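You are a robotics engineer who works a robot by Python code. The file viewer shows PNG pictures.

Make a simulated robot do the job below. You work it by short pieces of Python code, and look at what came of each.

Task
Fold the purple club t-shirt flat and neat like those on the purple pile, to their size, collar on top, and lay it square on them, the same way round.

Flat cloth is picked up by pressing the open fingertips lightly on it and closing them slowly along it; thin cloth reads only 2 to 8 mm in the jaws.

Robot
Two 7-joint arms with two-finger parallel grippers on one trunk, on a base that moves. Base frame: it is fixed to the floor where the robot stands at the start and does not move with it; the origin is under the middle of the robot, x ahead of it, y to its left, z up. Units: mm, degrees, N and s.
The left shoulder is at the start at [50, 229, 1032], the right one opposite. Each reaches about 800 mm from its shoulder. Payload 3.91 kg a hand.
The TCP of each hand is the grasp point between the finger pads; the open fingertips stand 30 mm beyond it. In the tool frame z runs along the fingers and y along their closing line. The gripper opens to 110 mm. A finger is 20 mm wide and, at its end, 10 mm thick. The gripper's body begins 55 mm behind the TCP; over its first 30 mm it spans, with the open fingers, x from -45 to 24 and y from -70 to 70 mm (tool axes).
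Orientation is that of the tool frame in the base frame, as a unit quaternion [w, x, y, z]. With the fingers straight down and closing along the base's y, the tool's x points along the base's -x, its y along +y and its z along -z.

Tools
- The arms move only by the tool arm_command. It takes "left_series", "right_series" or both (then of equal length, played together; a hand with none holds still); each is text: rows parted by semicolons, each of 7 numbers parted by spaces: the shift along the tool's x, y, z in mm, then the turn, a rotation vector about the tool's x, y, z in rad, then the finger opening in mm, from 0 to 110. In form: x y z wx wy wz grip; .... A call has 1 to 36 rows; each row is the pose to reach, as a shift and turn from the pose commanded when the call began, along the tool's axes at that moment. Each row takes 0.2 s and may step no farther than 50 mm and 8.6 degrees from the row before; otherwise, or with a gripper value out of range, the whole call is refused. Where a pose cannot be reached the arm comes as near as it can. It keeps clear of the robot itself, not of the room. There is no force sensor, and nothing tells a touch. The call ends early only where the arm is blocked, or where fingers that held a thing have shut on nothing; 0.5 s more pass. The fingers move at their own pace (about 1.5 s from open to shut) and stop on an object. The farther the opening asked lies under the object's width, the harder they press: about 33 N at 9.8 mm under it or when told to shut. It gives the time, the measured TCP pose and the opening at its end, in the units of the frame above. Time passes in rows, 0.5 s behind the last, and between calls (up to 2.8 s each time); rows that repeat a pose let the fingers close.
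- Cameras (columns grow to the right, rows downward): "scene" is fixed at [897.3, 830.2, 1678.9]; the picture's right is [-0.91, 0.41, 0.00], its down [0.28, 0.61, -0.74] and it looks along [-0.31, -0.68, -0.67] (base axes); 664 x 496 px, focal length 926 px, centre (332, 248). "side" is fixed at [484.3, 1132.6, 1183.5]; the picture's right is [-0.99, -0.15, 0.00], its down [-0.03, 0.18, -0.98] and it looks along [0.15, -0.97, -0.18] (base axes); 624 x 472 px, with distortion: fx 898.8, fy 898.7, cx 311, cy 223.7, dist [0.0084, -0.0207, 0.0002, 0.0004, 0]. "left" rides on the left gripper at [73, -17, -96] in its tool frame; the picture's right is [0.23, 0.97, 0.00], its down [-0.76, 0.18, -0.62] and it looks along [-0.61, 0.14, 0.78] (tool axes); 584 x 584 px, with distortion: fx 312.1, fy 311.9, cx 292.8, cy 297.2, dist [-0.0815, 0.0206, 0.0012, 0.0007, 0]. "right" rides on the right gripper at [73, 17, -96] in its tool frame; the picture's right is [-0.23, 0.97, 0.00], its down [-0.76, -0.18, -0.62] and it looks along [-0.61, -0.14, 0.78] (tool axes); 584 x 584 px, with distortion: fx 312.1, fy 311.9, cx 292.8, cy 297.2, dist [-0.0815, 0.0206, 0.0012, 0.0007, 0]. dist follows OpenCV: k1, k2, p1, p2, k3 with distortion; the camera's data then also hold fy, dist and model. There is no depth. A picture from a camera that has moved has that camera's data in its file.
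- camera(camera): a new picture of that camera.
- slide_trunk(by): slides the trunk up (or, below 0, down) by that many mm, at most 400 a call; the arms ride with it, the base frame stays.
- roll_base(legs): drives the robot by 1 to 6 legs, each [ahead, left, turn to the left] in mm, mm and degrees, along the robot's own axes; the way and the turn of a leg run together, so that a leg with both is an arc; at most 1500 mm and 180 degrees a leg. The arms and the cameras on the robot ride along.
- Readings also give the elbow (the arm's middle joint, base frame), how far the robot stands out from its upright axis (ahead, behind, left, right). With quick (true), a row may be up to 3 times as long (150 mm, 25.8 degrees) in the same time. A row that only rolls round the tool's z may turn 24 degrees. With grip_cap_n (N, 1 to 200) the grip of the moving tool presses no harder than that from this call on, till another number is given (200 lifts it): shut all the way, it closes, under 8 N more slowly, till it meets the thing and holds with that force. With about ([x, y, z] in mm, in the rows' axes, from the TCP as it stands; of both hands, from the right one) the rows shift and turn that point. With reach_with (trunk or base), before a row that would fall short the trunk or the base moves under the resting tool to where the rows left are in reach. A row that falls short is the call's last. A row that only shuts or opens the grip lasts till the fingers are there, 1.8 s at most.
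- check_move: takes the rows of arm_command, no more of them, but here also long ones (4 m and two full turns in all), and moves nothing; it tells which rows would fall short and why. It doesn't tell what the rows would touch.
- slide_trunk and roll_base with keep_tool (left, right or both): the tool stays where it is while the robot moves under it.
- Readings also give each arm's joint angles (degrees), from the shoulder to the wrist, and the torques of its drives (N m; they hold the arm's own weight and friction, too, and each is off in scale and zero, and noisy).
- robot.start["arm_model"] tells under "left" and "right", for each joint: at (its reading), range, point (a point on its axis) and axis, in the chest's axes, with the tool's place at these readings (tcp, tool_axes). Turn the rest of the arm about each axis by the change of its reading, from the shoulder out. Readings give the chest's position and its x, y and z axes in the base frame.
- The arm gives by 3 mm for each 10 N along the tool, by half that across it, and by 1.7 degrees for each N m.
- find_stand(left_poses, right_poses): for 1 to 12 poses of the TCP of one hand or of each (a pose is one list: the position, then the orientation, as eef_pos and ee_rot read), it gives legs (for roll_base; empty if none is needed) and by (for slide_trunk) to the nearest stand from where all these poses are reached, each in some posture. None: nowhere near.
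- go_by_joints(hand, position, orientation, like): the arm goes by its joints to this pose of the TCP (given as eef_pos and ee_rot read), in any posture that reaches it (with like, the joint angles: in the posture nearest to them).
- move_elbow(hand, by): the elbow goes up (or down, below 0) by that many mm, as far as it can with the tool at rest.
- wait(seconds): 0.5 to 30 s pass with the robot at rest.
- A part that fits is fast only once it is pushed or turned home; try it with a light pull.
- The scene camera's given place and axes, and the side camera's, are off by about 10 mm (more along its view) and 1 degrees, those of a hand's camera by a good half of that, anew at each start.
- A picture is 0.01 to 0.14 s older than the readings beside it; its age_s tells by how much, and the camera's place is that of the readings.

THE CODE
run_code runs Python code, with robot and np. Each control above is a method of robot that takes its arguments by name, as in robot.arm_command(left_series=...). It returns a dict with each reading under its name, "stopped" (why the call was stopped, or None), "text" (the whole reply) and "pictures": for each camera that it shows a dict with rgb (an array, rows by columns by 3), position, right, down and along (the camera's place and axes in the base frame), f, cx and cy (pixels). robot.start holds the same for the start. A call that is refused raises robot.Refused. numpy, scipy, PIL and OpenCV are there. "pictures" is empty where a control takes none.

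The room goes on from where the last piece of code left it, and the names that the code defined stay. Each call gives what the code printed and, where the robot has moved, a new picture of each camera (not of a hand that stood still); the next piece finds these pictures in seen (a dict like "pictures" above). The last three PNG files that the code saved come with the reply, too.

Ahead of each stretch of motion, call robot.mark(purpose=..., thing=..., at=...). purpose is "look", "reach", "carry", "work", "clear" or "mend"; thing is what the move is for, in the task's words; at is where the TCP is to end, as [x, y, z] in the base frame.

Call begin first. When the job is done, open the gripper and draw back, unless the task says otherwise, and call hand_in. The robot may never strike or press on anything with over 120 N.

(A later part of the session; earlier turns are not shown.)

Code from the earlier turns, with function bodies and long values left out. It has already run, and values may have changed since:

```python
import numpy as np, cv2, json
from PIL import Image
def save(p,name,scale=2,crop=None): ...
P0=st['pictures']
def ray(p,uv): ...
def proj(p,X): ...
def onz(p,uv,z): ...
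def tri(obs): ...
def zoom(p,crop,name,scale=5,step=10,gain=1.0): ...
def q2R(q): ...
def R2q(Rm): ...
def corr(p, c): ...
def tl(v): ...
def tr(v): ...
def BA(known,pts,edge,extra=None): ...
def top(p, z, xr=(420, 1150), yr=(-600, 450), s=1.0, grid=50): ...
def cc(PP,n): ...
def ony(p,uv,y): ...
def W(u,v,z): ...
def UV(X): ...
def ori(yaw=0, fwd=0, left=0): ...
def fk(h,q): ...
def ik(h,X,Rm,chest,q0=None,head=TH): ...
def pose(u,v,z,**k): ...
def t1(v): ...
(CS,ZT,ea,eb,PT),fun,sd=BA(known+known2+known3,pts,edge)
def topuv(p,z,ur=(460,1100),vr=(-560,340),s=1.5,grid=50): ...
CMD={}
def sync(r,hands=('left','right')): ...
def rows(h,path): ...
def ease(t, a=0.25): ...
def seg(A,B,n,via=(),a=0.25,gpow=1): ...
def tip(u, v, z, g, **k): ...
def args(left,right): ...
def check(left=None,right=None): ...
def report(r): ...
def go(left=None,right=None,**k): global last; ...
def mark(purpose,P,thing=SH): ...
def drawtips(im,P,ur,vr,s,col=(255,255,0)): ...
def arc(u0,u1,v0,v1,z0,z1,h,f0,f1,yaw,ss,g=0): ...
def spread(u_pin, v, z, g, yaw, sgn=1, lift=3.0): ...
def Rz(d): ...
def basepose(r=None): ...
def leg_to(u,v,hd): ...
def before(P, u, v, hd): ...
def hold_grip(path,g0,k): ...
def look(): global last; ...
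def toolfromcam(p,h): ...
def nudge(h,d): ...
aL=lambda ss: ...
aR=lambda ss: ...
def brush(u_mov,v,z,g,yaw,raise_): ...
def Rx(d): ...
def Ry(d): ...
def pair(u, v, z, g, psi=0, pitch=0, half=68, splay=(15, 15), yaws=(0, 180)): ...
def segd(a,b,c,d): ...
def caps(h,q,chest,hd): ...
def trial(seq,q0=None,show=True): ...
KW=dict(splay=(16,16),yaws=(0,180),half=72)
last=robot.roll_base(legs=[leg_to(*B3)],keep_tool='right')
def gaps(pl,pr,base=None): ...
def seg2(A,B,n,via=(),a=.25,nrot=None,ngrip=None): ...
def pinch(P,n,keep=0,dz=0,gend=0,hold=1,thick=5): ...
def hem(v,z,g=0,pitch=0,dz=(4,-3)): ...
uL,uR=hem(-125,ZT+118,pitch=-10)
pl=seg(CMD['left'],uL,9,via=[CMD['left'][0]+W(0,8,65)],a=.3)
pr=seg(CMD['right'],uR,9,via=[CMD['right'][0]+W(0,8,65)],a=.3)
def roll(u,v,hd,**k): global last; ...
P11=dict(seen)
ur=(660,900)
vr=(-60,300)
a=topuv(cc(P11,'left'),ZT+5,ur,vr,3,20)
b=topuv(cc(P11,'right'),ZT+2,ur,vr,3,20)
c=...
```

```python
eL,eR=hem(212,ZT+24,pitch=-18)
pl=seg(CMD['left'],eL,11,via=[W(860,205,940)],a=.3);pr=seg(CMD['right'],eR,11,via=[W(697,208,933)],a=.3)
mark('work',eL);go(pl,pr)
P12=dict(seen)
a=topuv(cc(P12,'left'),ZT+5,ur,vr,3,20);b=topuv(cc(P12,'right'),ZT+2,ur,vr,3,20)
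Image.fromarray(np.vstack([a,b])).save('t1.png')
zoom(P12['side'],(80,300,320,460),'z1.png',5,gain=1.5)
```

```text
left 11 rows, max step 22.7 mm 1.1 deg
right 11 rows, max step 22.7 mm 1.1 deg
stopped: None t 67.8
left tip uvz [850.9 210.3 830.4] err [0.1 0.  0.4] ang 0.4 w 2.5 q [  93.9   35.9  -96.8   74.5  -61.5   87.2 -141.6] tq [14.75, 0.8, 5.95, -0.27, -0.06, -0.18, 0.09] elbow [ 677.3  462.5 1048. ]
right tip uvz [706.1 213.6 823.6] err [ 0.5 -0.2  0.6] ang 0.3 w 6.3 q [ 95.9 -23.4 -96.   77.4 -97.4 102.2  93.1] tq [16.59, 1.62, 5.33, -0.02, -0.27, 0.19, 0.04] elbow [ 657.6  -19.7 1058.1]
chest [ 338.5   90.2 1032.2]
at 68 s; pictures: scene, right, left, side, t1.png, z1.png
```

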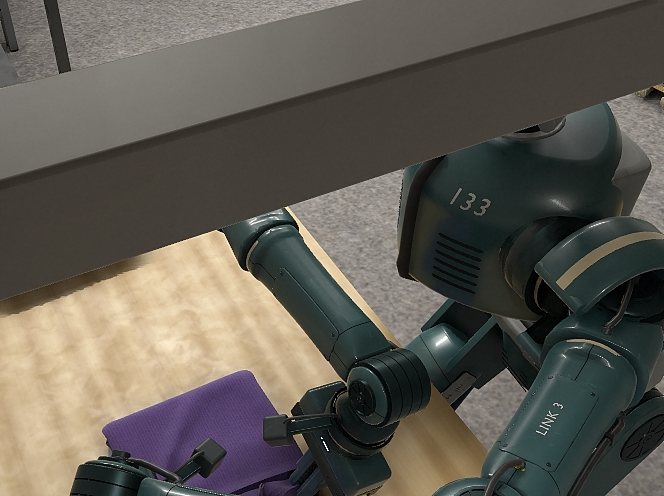

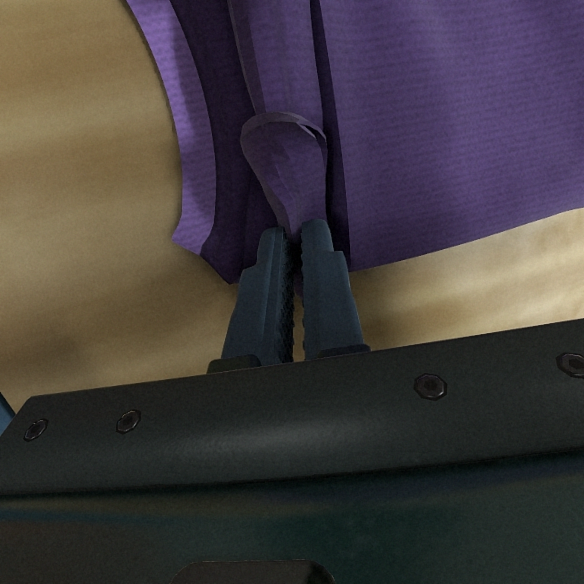

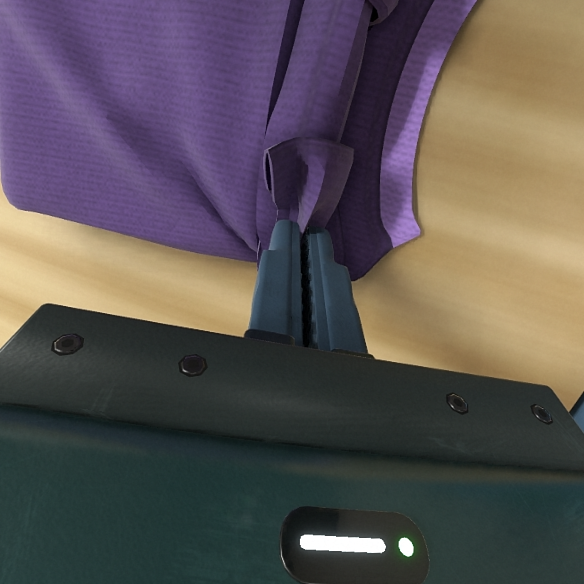

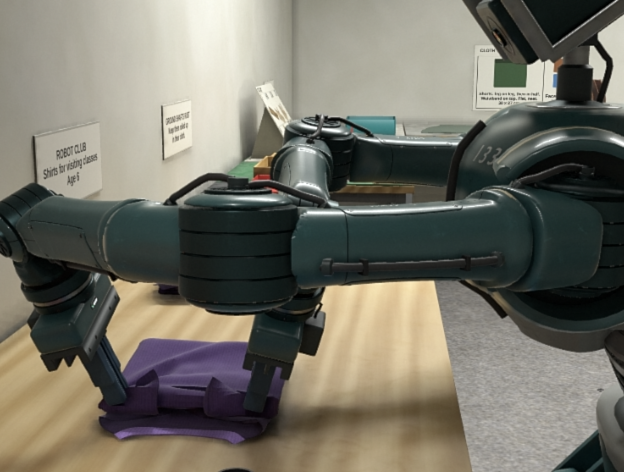

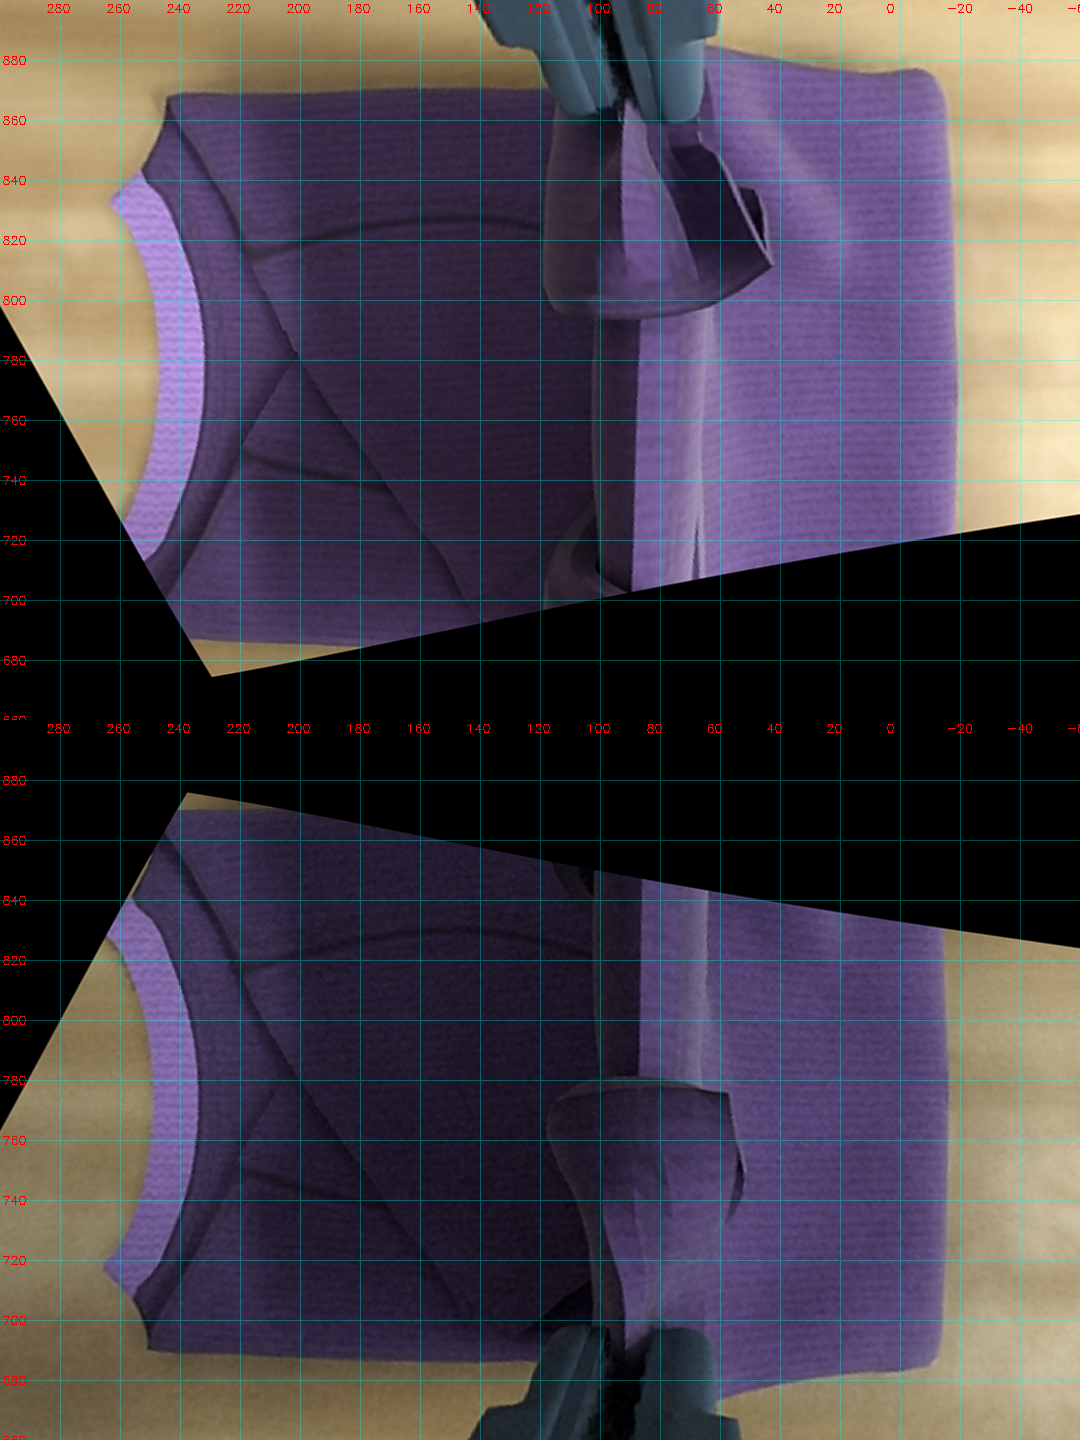

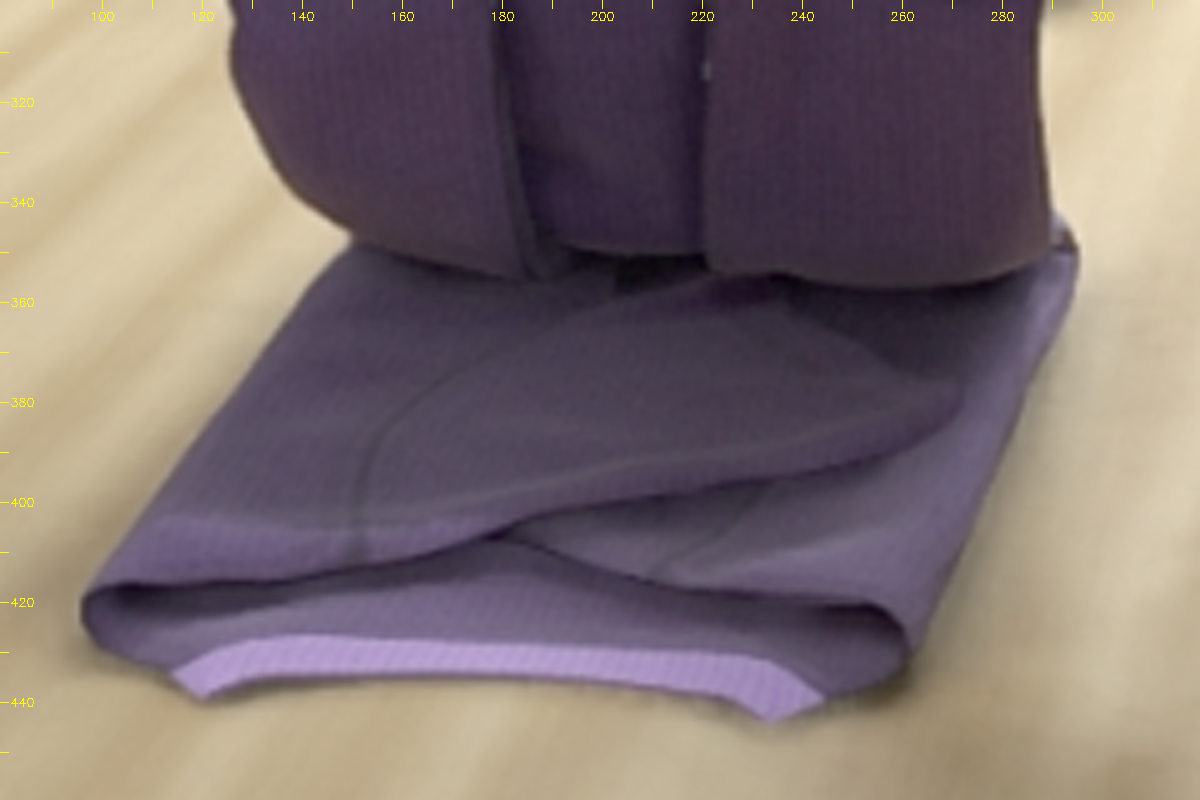

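```python
P12=dict(seen)
a=topuv(cc(P12,'left'),ZT+16,ur,vr,3,20);b=topuv(cc(P12,'scene'),ZT+18,ur,vr,3,20)
Image.fromarray(np.vstack([a,b])).save('t1.png')
zoom(P12['side'],(80,300,320,460),'z1.png',5,gain=1.5)
print(UV(onz(cc(P12,'left'),(422,235),ZT+5)),UV(onz(cc(P12,'right'),(172,239),ZT+2)))
```

```text
[835. 264. 807.] [718.  266.2 804. ]
at 68 s; pictures: t1.png, z1.png
```

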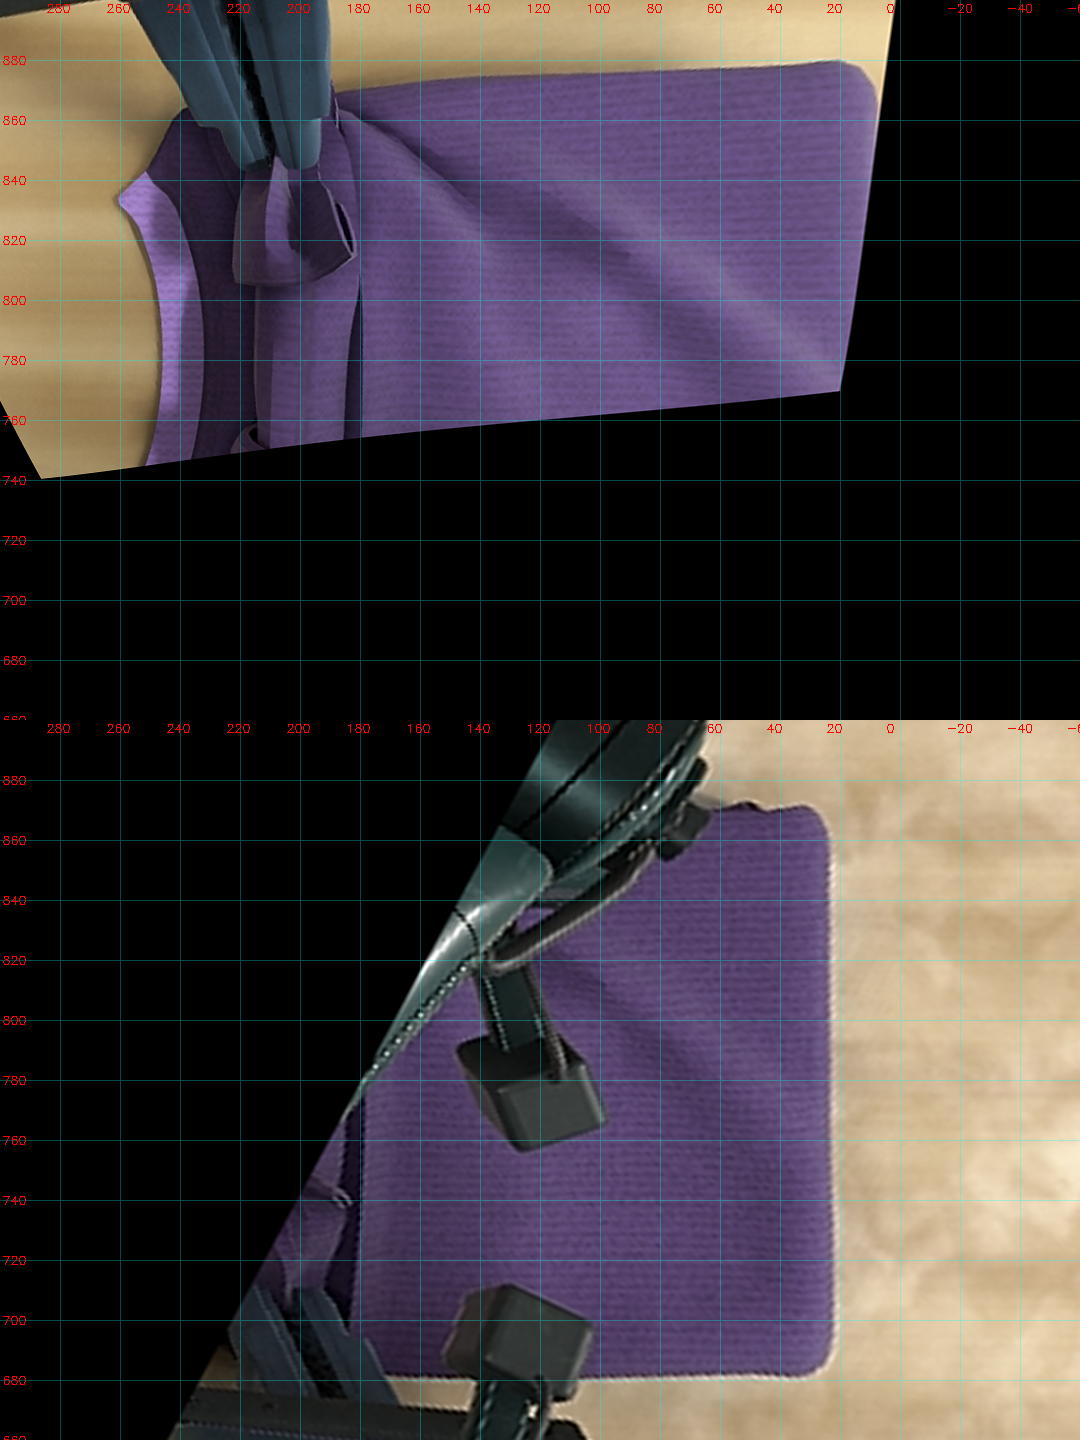

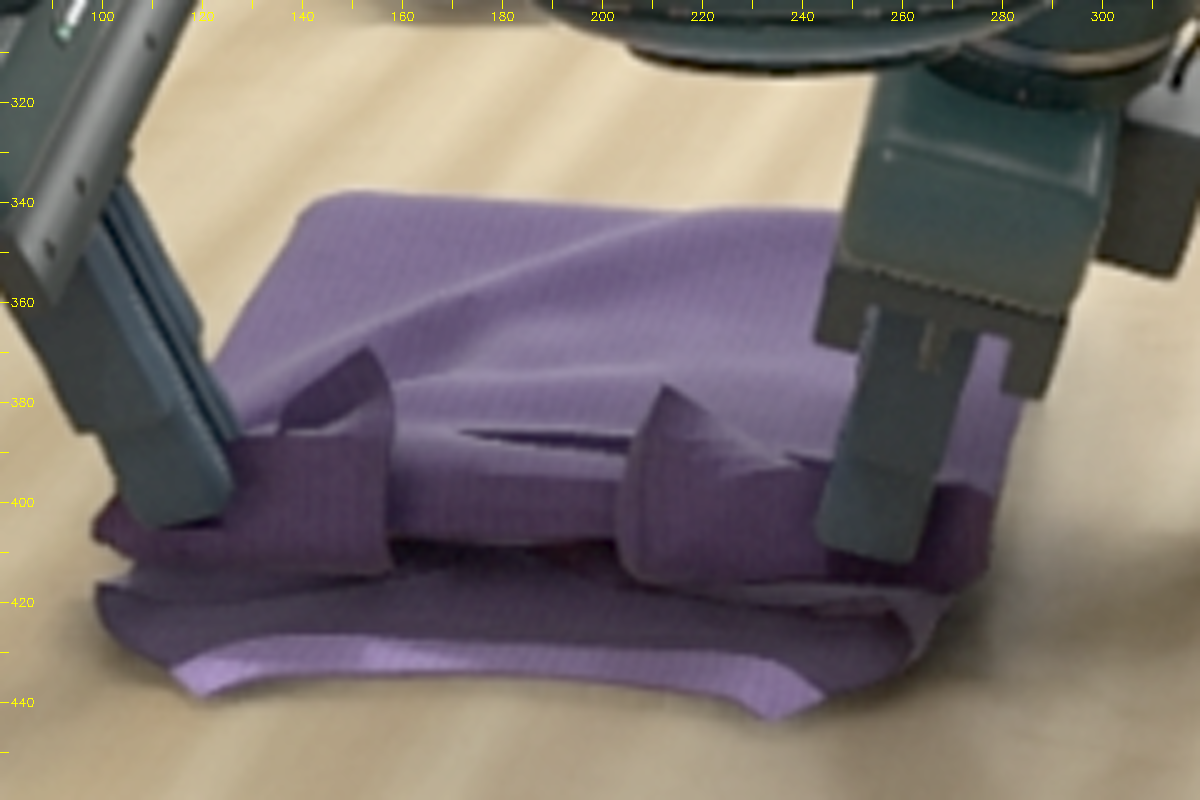

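```python
oL,oR=hem(217,ZT+28,g=26,pitch=-14)
uL,uR=hem(185,ZT+85,g=14,pitch=0)
pl=seg(CMD['left'],oL,3,a=0)+hold_grip(seg(oL,uL,7,via=[oL[0]+W(0,10,55)]),26,4)
pr=seg(CMD['right'],oR,3,a=0)+hold_grip(seg(oR,uR,7,via=[oR[0]+W(0,10,55)]),26,4)
c=check(pl,pr)
if 'every row' in c['text']:
    mark('clear',uL);go(pl,pr)
```

```text
left 10 rows, max step 15.4 mm 2.7 deg
right 10 rows, max step 15.4 mm 2.7 deg
every row is in reach
left 10 rows, max step 15.4 mm 2.7 deg
right 10 rows, max step 15.4 mm 2.7 deg
stopped: None t 70.3
left tip uvz [851.3 183.7 891.1] err [0.4 0.4 0.1] ang 0.3 w 13.4 q [ 103.    22.3  -99.5   67.4  -64.9  101.1 -130.5] tq [15.28, 0.21, 5.76, -1.53, -0.12, 0.09, -0.01] elbow [ 698.2  394.1 1095. ]
right tip uvz [705.1 186.9 884.2] err [-0.4  0.2  0.2] ang 0.2 w 13.9 q [ 98.1  -6.  -85.   97.7 -97.3  95.9  99.1] tq [15.91, 1.06, 6.32, -0.69, -0.42, -0.1, 0.02] elbow [ 678.4 -110.4 1077.3]
chest [ 338.6   90.3 1032.2]
at 70 s; pictures: scene, right, left, side
```

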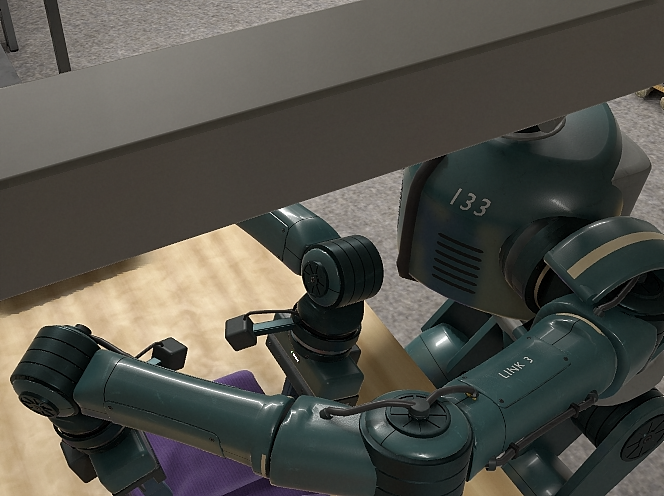

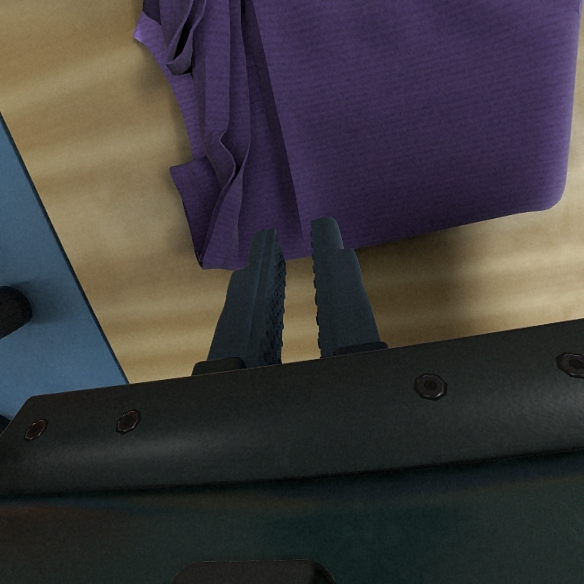

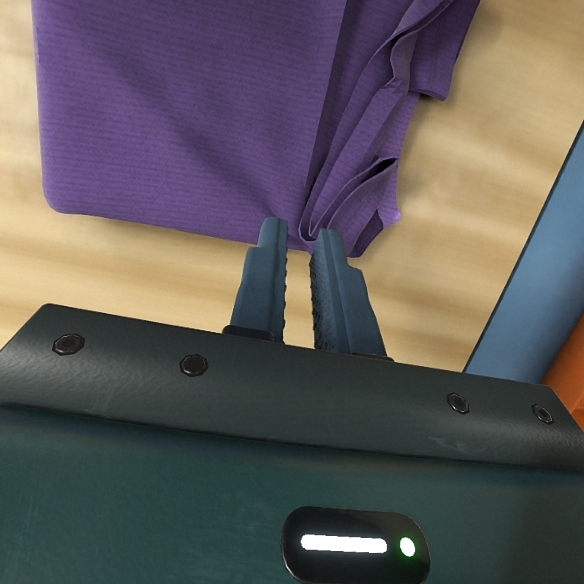

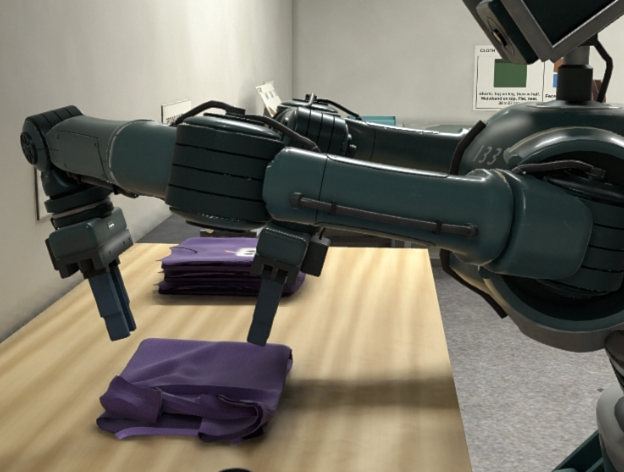

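```python
P13=dict(seen)
a=topuv(cc(P13,'left'),ZT+28,ur,vr,3,20);b=topuv(cc(P13,'right'),ZT+22,ur,vr,3,20)
Image.fromarray(np.vstack([a,b])).save('t1.png')
zoom(P13['side'],(80,300,320,460),'z1.png',5,gain=1.7)
zoom(P13['left'],(240,0,490,280),'z2.png',4,gain=1.5)
```

```text
at 70 s; pictures: t1.png, z1.png, z2.png
```

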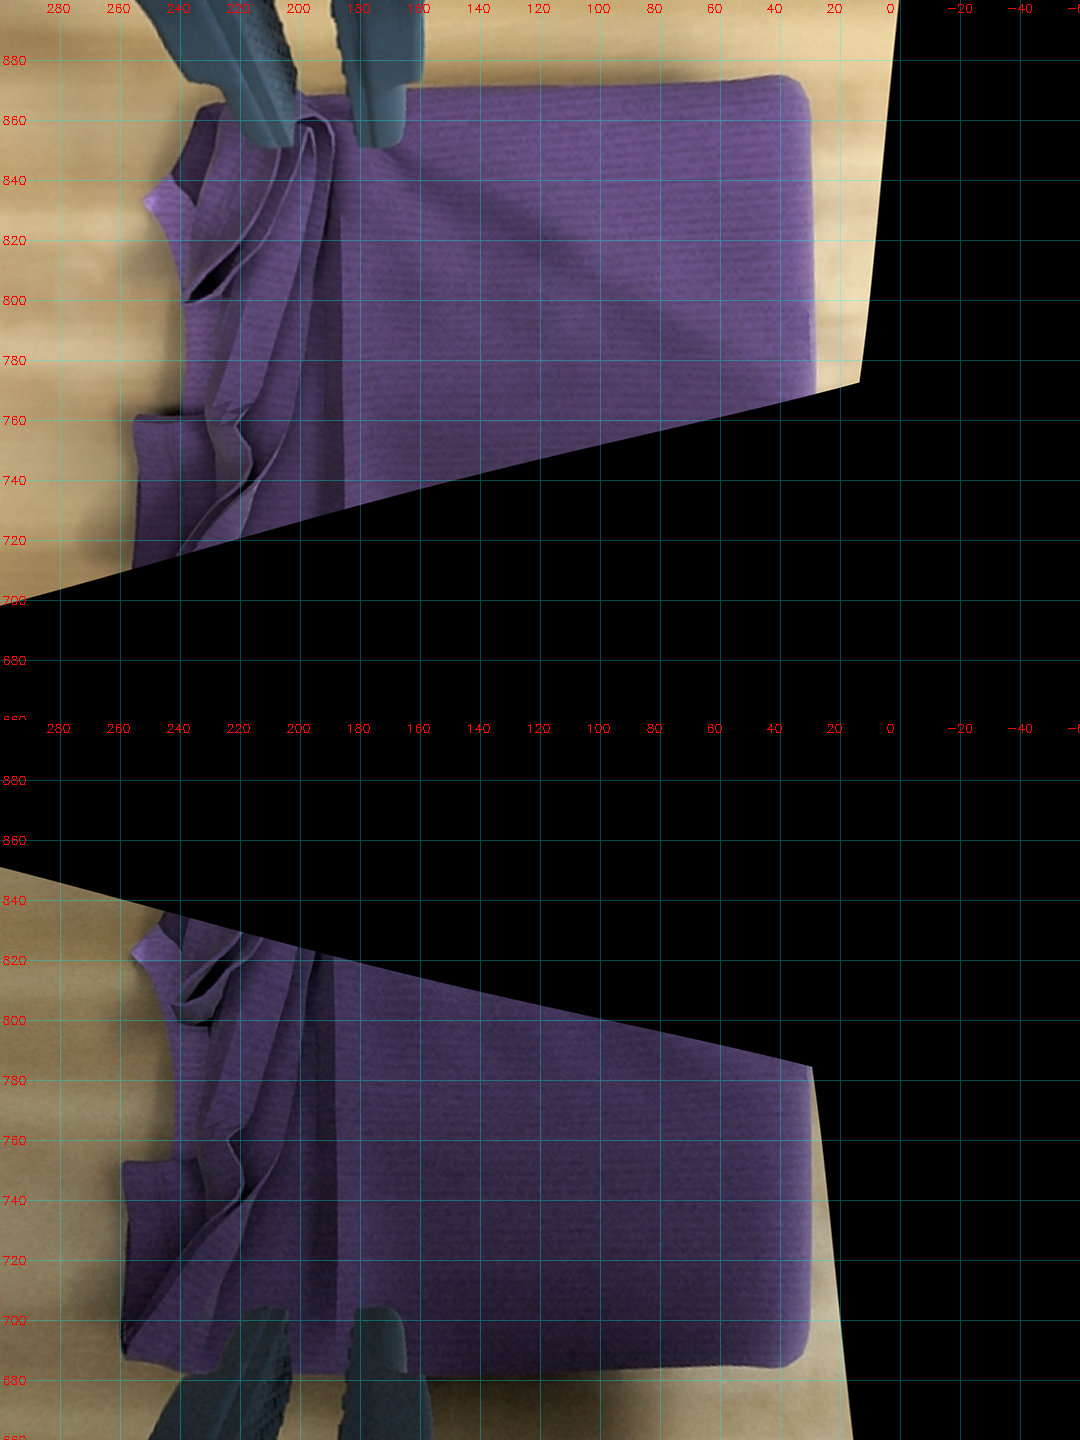

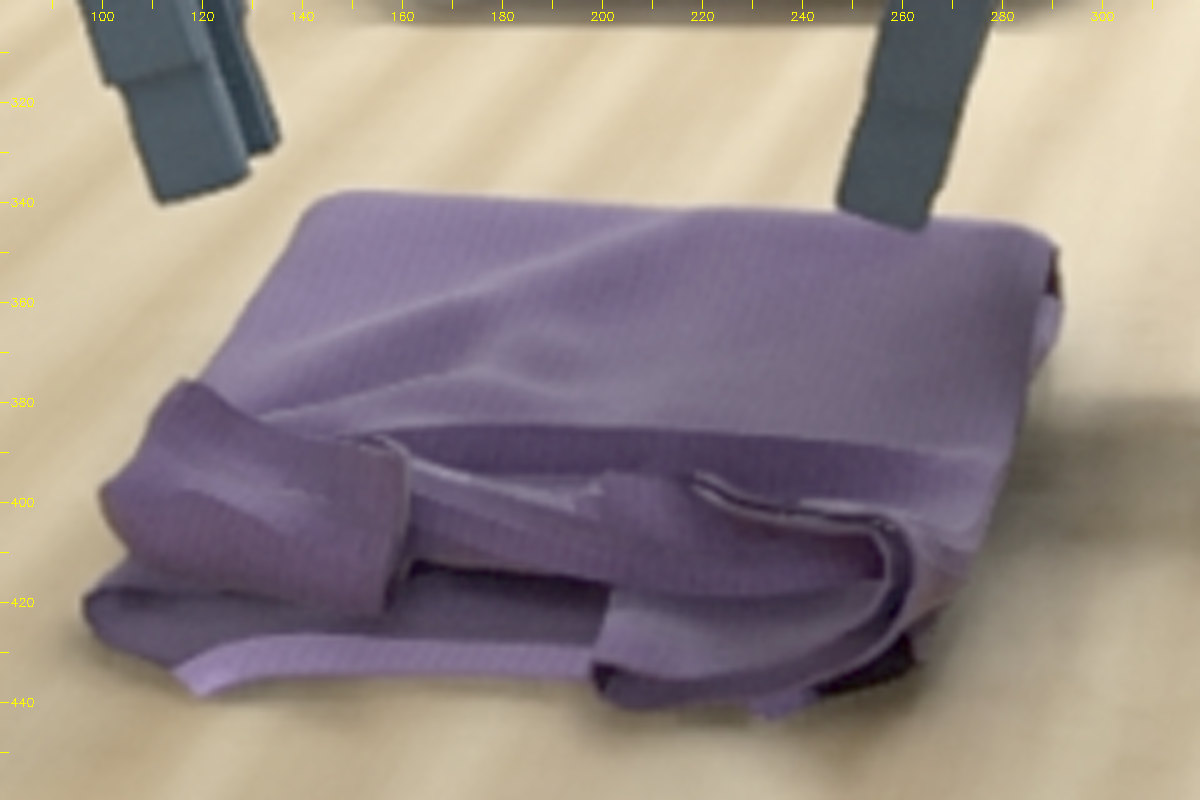

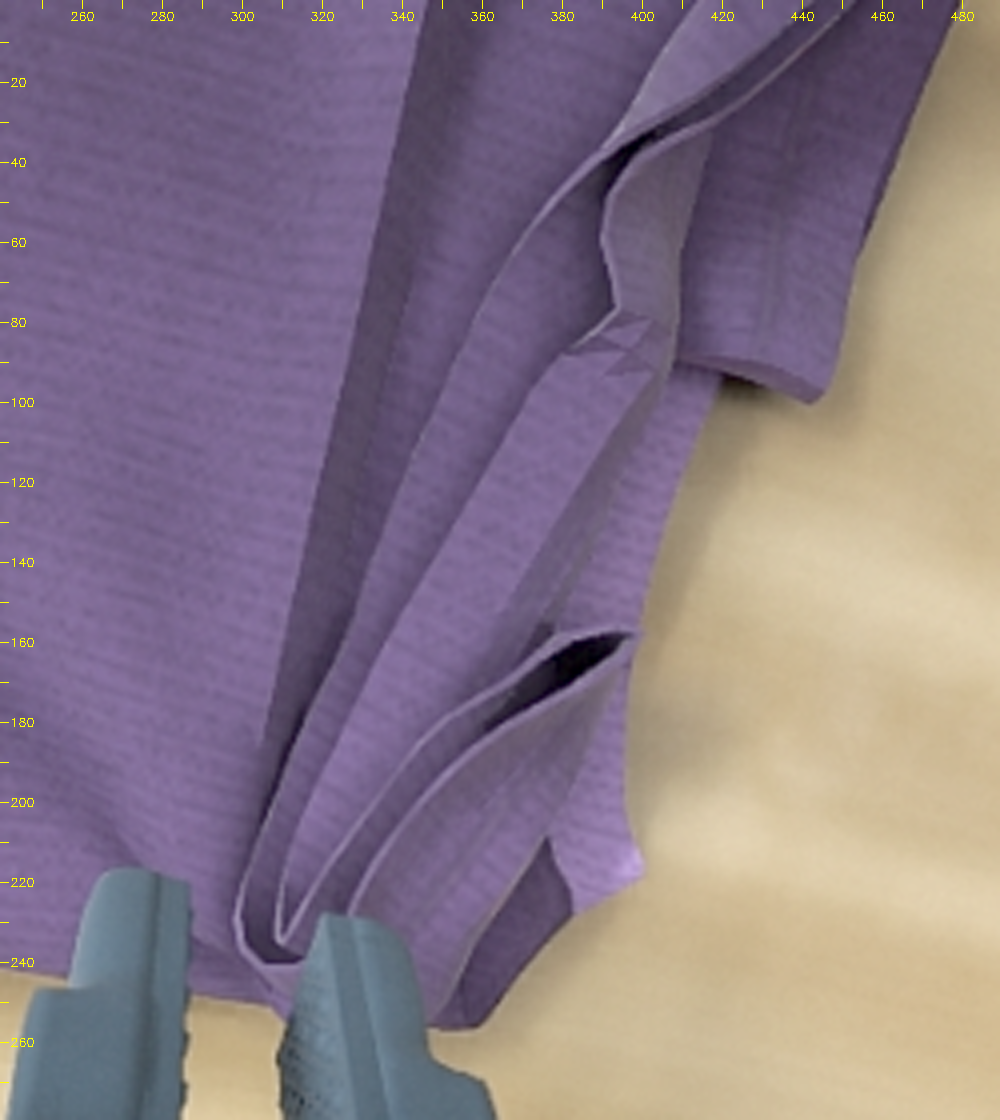

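```python
KS=dict(splay=(17,17),yaws=(0,180),half=62)
def spread2(v_pin,zs,g,lift,uc=780):
    a=np.arcsin(lift/(g+10));d=g/2+5
    return [pair(uc,v_pin+dv+d*np.cos(a),z+d*np.sin(a),g,pitch=np.degrees(a),**KS)[i] for i,(z,dv) in enumerate(zip(zs,(-1.7,1.8)))]
zs=(819,812)
sL,sR=spread2(152,zs,8,1.5)
pl=seg(CMD['left'],sL,6,via=[sL[0]+[0,0,65]],a=.3,gpow=1.6);pr=seg(CMD['right'],sR,6,via=[sR[0]+[0,0,65]],a=.3,gpow=1.6)
n=11
for i in range(1,n+1):
    a,b=spread2(152,zs,8+100*i/n,2.5 if i<6 else 2.5-.5*(i-5));pl.append(a);pr.append(b)
uL,uR=pair(779,185,ZT+85,108,**KS)
pl+=seg(pl[-1],uL,5,via=[pl[-1][0]+[0,0,55]]);pr+=seg(pr[-1],uR,5,via=[pr[-1][0]+[0,0,55]])
c=check(pl,pr)
if 'every row' in c['text']:
    mark('work',pl[-6]);go(pl,pr)
```

```text
left 22 rows, max step 23.7 mm 1.3 deg
right 22 rows, max step 24.6 mm 1.3 deg
every row is in reach
left 22 rows, max step 23.7 mm 1.3 deg
right 22 rows, max step 24.6 mm 1.3 deg
stopped: None t 75.1
left tip uvz [840.8 185.3 887.1] err [-0.2  0.4  0.1] ang 0.3 w 107.7 q [ 102.7   23.9  -99.2   70.6  -64.5  100.8 -128.9] tq [15.48, 0.24, 5.74, -1.48, -0.03, 0.09, 0.01] elbow [ 695.8  402.5 1091.9]
right tip uvz [716.9 185.8 887.3] err [0.  0.8 0.3] ang 0.2 w 108.4 q [ 97.8  -5.6 -84.4  96.3 -98.4  96.3  97.2] tq [16.72, 0.46, 6.23, -1.11, -0.31, 0.09, 0.03] elbow [ 679.3 -112.6 1075.1]
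chest [ 338.6   90.2 1031.1]
at 75 s; pictures: scene, right, left, side
```

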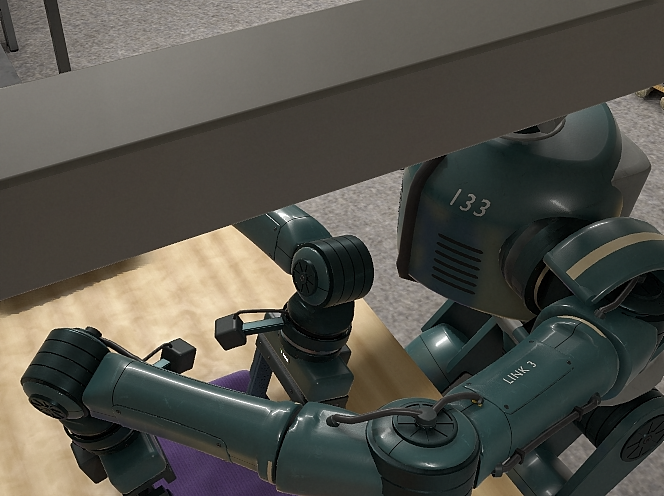

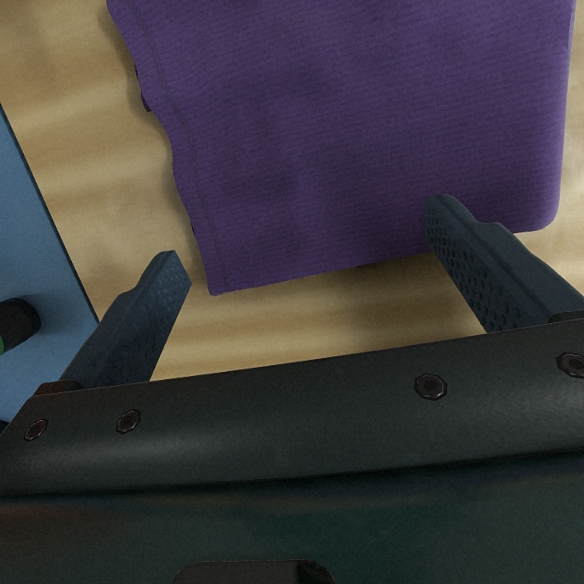

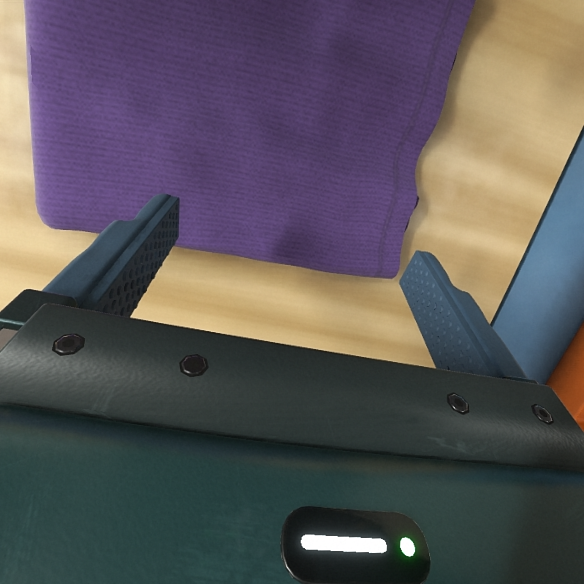

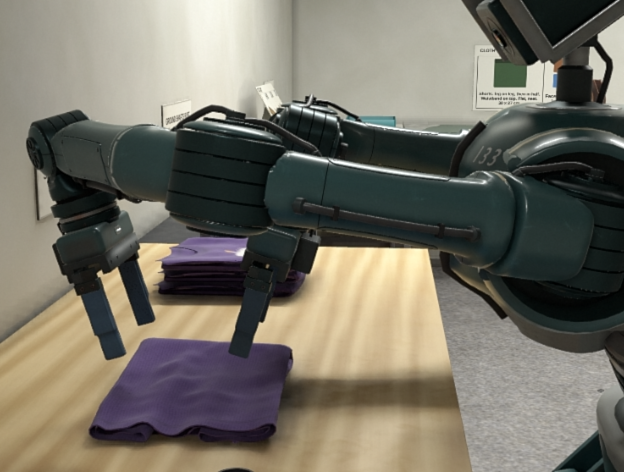

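```python
P14=dict(seen)
a=topuv(cc(P14,'left'),ZT+17,ur,vr,3,20);b=topuv(cc(P14,'right'),ZT+13,ur,vr,3,20)
Image.fromarray(np.vstack([a,b])).save('t1.png')
zoom(P14['side'],(80,300,320,460),'z1.png',5,gain=1.7)
Sc=cc(P14,'side')
for uv in[(150,337.5),(220,341),(280,344)]:
    o,d=ray(Sc,uv);o=UV(o);d=UV(d);print(o+d*(35-o[1])/d[1])
```

```text
[863.1  35.  834.9]
[774.   35.  833.1]
[698.6  35.  831.6]
at 75 s; pictures: t1.png, z1.png
```

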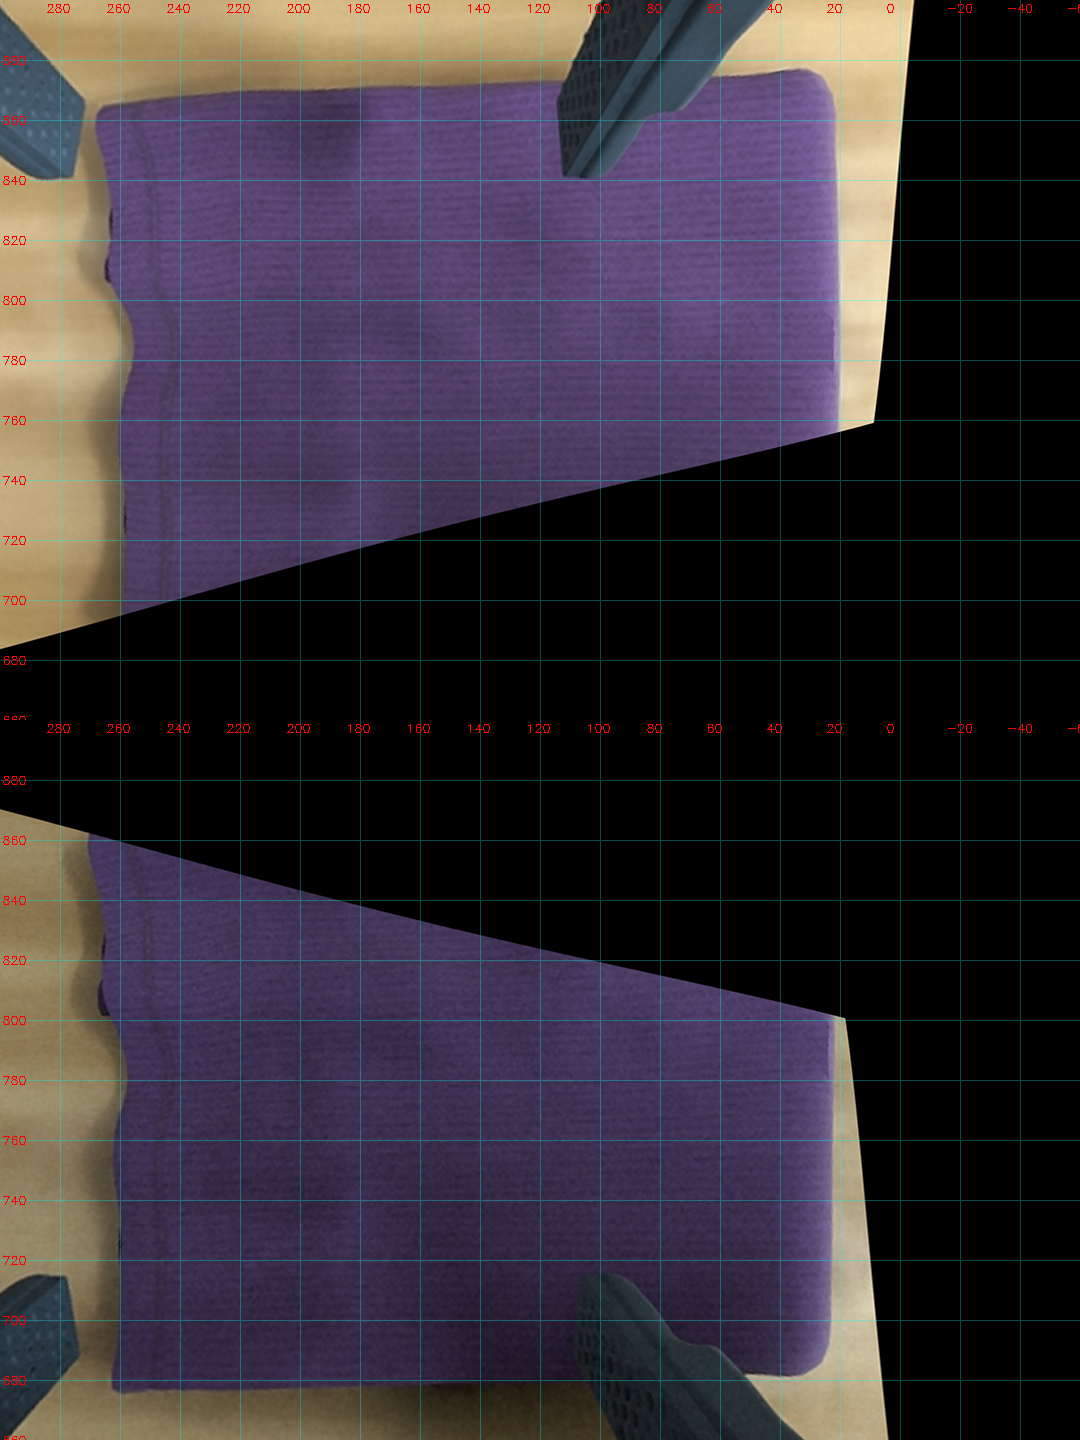

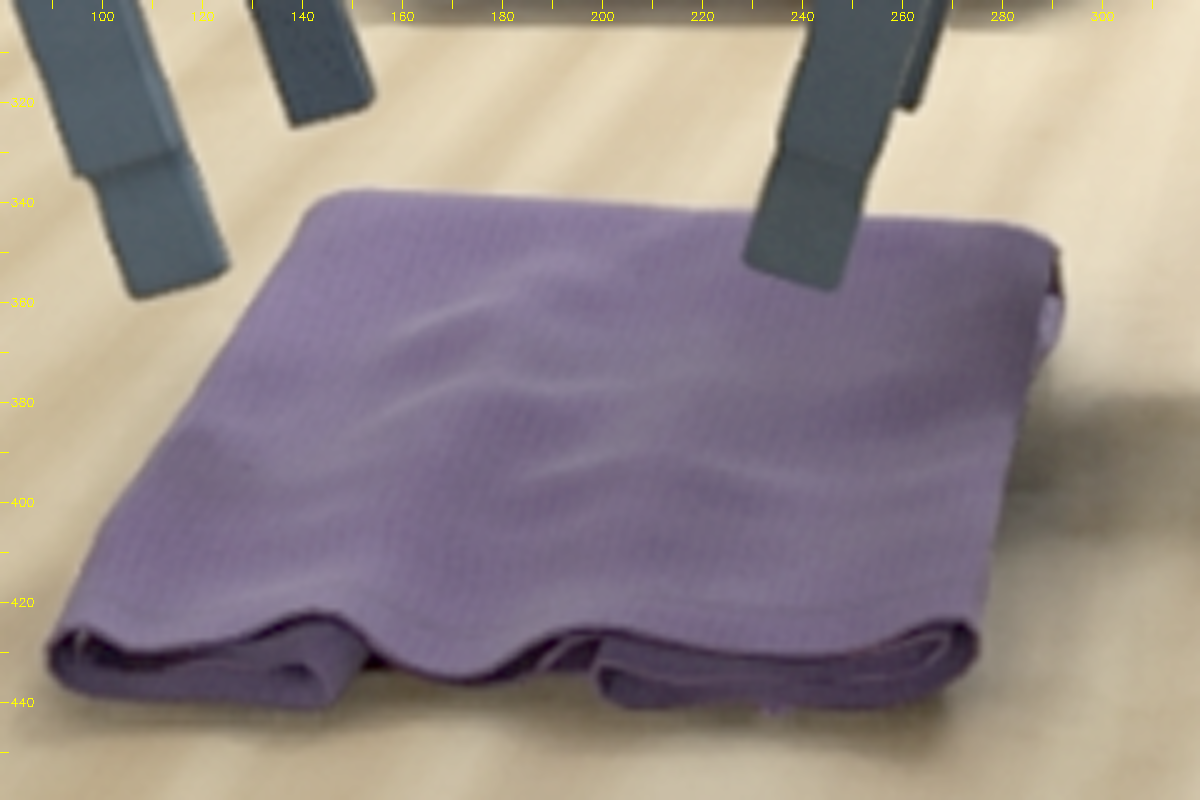

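```python
KF=dict(splay=(17,17),yaws=(0,180),half=63)
ZTAB=(807.3,800.3)
def foldgrip(g,dz=0,v_pin=(50,52),uc=777.5,a=None,h=12.):
    a=min(np.arcsin((h-1)/(g+9)),np.radians(28)) if a is None else np.radians(a)
    return [pair(uc,v_pin[i]-g/2*np.cos(a),ZTAB[i]+h+dz-g/2*np.sin(a),g,pitch=np.degrees(a),**KF)[i] for i in(0,1)]
b3=(336,0,-4);b4=(262,-315,0)
q=trial([('pre',b3,foldgrip(36,45)),('grip',b3,foldgrip(36)),('shut',b3,foldgrip(12)),('l1',b3,pair(777,45,930,0,pitch=10,**KF)),('l2',b3,pair(770,30,1040,0,pitch=-3,psi=0,**KF)),
 ('l3',b3,pair(810,-10,1095,0,pitch=-15,psi=40,**KF)),('l4',b3,pair(900,-75,1105,0,pitch=-30,psi=86,**KF)),
 ('above',b4,pair(940,-363,1100,0,pitch=-42,psi=90,**KF)),('hang',b4,pair(945,-363,1035,0,pitch=-42,psi=90,**KF)),('mid',b4,pair(835,-363,975,0,pitch=-50,psi=90,**KF)),
 ('lay',b4,pair(733,-363,874,0,pitch=-65,psi=90,**KF)),('out',b4,pair(690,-363,885,0,pitch=-60,psi=90,**KF))])
```

```text
pre | l [ 101    4 -105   55  -68  106 -125] e0 elb z1084 | r [  89   15  -84  117 -107   84  100] e0 elb z1027 gap 20
grip | l [  96    4 -106   55  -70  102 -125] e0 elb z1061 | r [  84   16  -89  117 -114   81  100] e0 elb z1002 gap 20
shut | l [  96   -4 -112   47  -73  111 -125] e0 elb z1056 | r [  78   22  -86  121 -120   69  101] e0 elb z973 gap 20
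l1 | l [ 107    8 -100   56  -65  111 -126] e0 elb z1117 | r [ 98  10 -77 110 -96  93  98] e0 elb z1078 gap 20
l2 | l [ 118    9 -100   49  -50  113 -131] e0 elb z1172 | r [112   2 -71  95 -83 110  90] e0 elb z1156 gap 20
l3 | l [ 124   20 -100   58  -45   95  -95] e0 elb z1195 | r [114  15 -67  94 -87 112  34] e0 elb z1161 gap 20
l4 | l [ 134   20 -110   76  -62   66  -41] e0 elb z1235 | r [106  29 -65  81 -94  93 -41] e0 elb z1117 gap 20
above | l [ 125   10 -112   56  -68   55  -51] e0 elb z1203 | r [ 104   24  -68   64 -103   77  -56] e0 elb z1107 gap 20
hang | l [ 122   12 -116   64  -73   47  -45] e0 elb z1186 | r [  97   27  -70   71 -106   71  -53] e0 elb z1072 gap 20
mid | l [ 122   26 -113  106 -116   49   -1] e0 elb z1176 | r [  86   45  -70  112 -123   70  -29] e0 elb z1022 gap 20
lay | l [ 126    8 -138  132 -162   69   58] e0 elb z1201 | r [  41   49  -51  139 -162   71  -28] e14 elb z877 gap 27
out | l [ 131    9 -134  139 -153   69   57] e0 elb z1223 | r [  28   33  -35  142 -162   87  -43] e28 elb z804 gap 20
at 75 s; pictures: none, as the robot has not moved
```

```python
preL,preR=foldgrip(36,42)
mark('reach',preL)
roll(*b3)
pl=seg(CMD['left'],preL,8,via=[preL[0]+[0,0,30]],a=.3,gpow=1.1);pr=seg(CMD['right'],preR,8,via=[preR[0]+[0,0,30]],a=.3,gpow=1.1)
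c=check(pl,pr)
if 'every row' in c['text'] and not last['stopped']: go(pl,pr)
```

```text
leg [3.7, -90.2, -0.03]
stopped: None t 76.6
left tip uvz [838.4  96.4 887.2] err [-0.   2.   0.2] ang 0.3 w 107.7 q [ 102.7   23.8  -99.2   70.5  -64.5  100.8 -129. ] tq [15.36, 0.91, 5.85, -1.01, -0.03, -0.01, 0.04] elbow [ 693.6  313.5 1092. ]
right tip uvz [714.6  96.4 886.8] err [ 0.3  1.9 -0.2] ang 0.3 w 108.4 q [ 97.8  -5.6 -84.5  96.3 -98.4  96.3  97.1] tq [17.27, 0.34, 5.98, -1.19, -0.44, 0.08, 0.04] elbow [ 676.1 -201.9 1074.9]
chest [ 335.8    1.3 1031.1]
[333.5, 27.4, 0.3] [335.   26.4   0. ] 0.5
left 8 rows, max step 18.4 mm 2.5 deg
right 8 rows, max step 18.3 mm 2.5 deg
every row is in reach
left 8 rows, max step 18.4 mm 2.5 deg
right 8 rows, max step 18.3 mm 2.5 deg
stopped: None t 78.6
left tip uvz [840.3  33.6 857.6] err [-0.3  1.3  0.8] ang 0.6 w 36.3 q [ 100.3    4.8 -104.    55.6  -68.5  106.  -124.3] tq [16.6, 1.82, 4.84, -1.3, -0.21, 0.18, 0.05] elbow [ 707.8  211.1 1082.2]
right tip uvz [714.2  36.  849.8] err [-0.3  1.4 -0.1] ang 0.2 w 36.1 q [  88.7   15.3  -84.4  116.7 -107.5   83.8   99.6] tq [16.56, -0.1, 5.75, 0.29, -0.42, -0.29, 0.04] elbow [ 669.4 -314.4 1026. ]
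chest [ 335.9    0.7 1031.1]
at 79 s; pictures: scene, right, left, side
```

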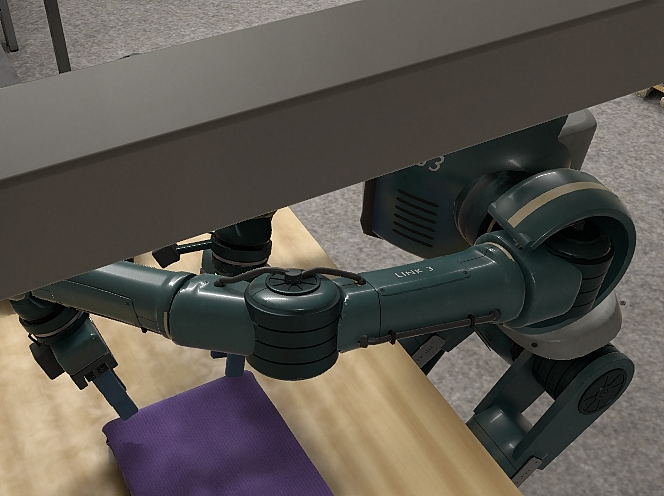

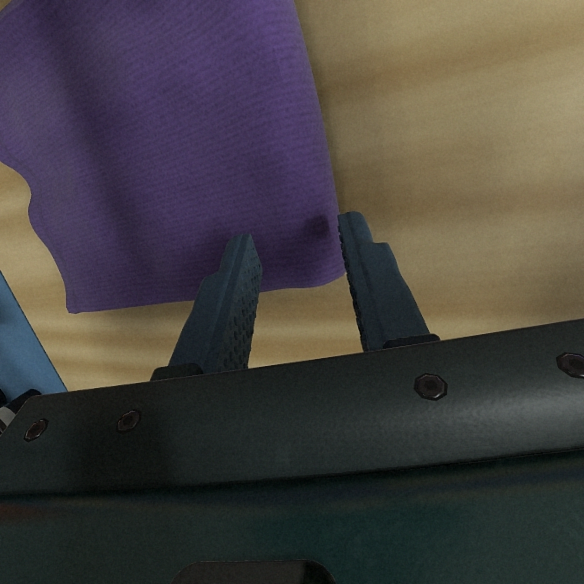

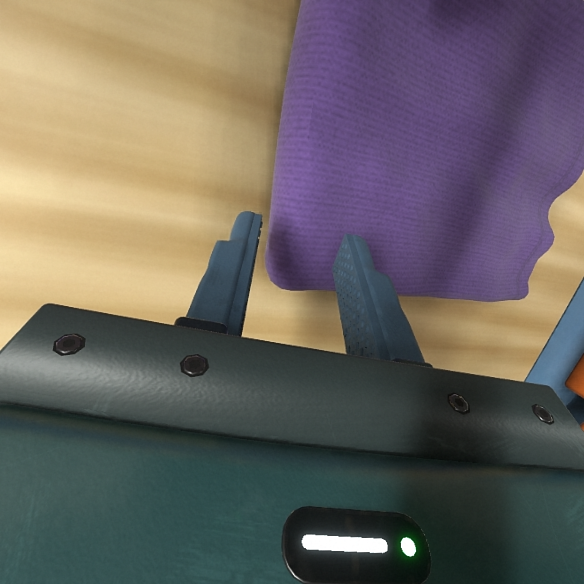

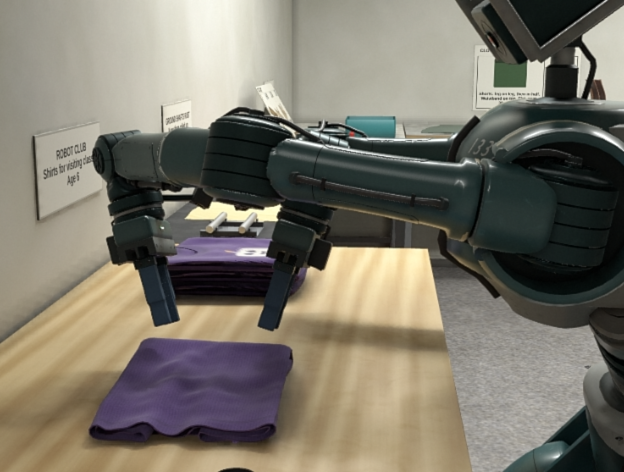

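```python
P15=dict(seen)
nudge('left',(-.3,1.3,0));nudge('right',(-.3,1.4,0))
ur=(660,900);vr=(-30,130)
gL,gR=foldgrip(36)
a=drawtips(topuv(cc(P15,'left'),ZT+19,ur,vr,4,20),gL,ur,vr,4)
b=drawtips(topuv(cc(P15,'right'),ZT+13,ur,vr,4,20),gR,ur,vr,4)
Image.fromarray(np.hstack([a,b])).save('t1.png')
```

```text
at 79 s; pictures: t1.png
```

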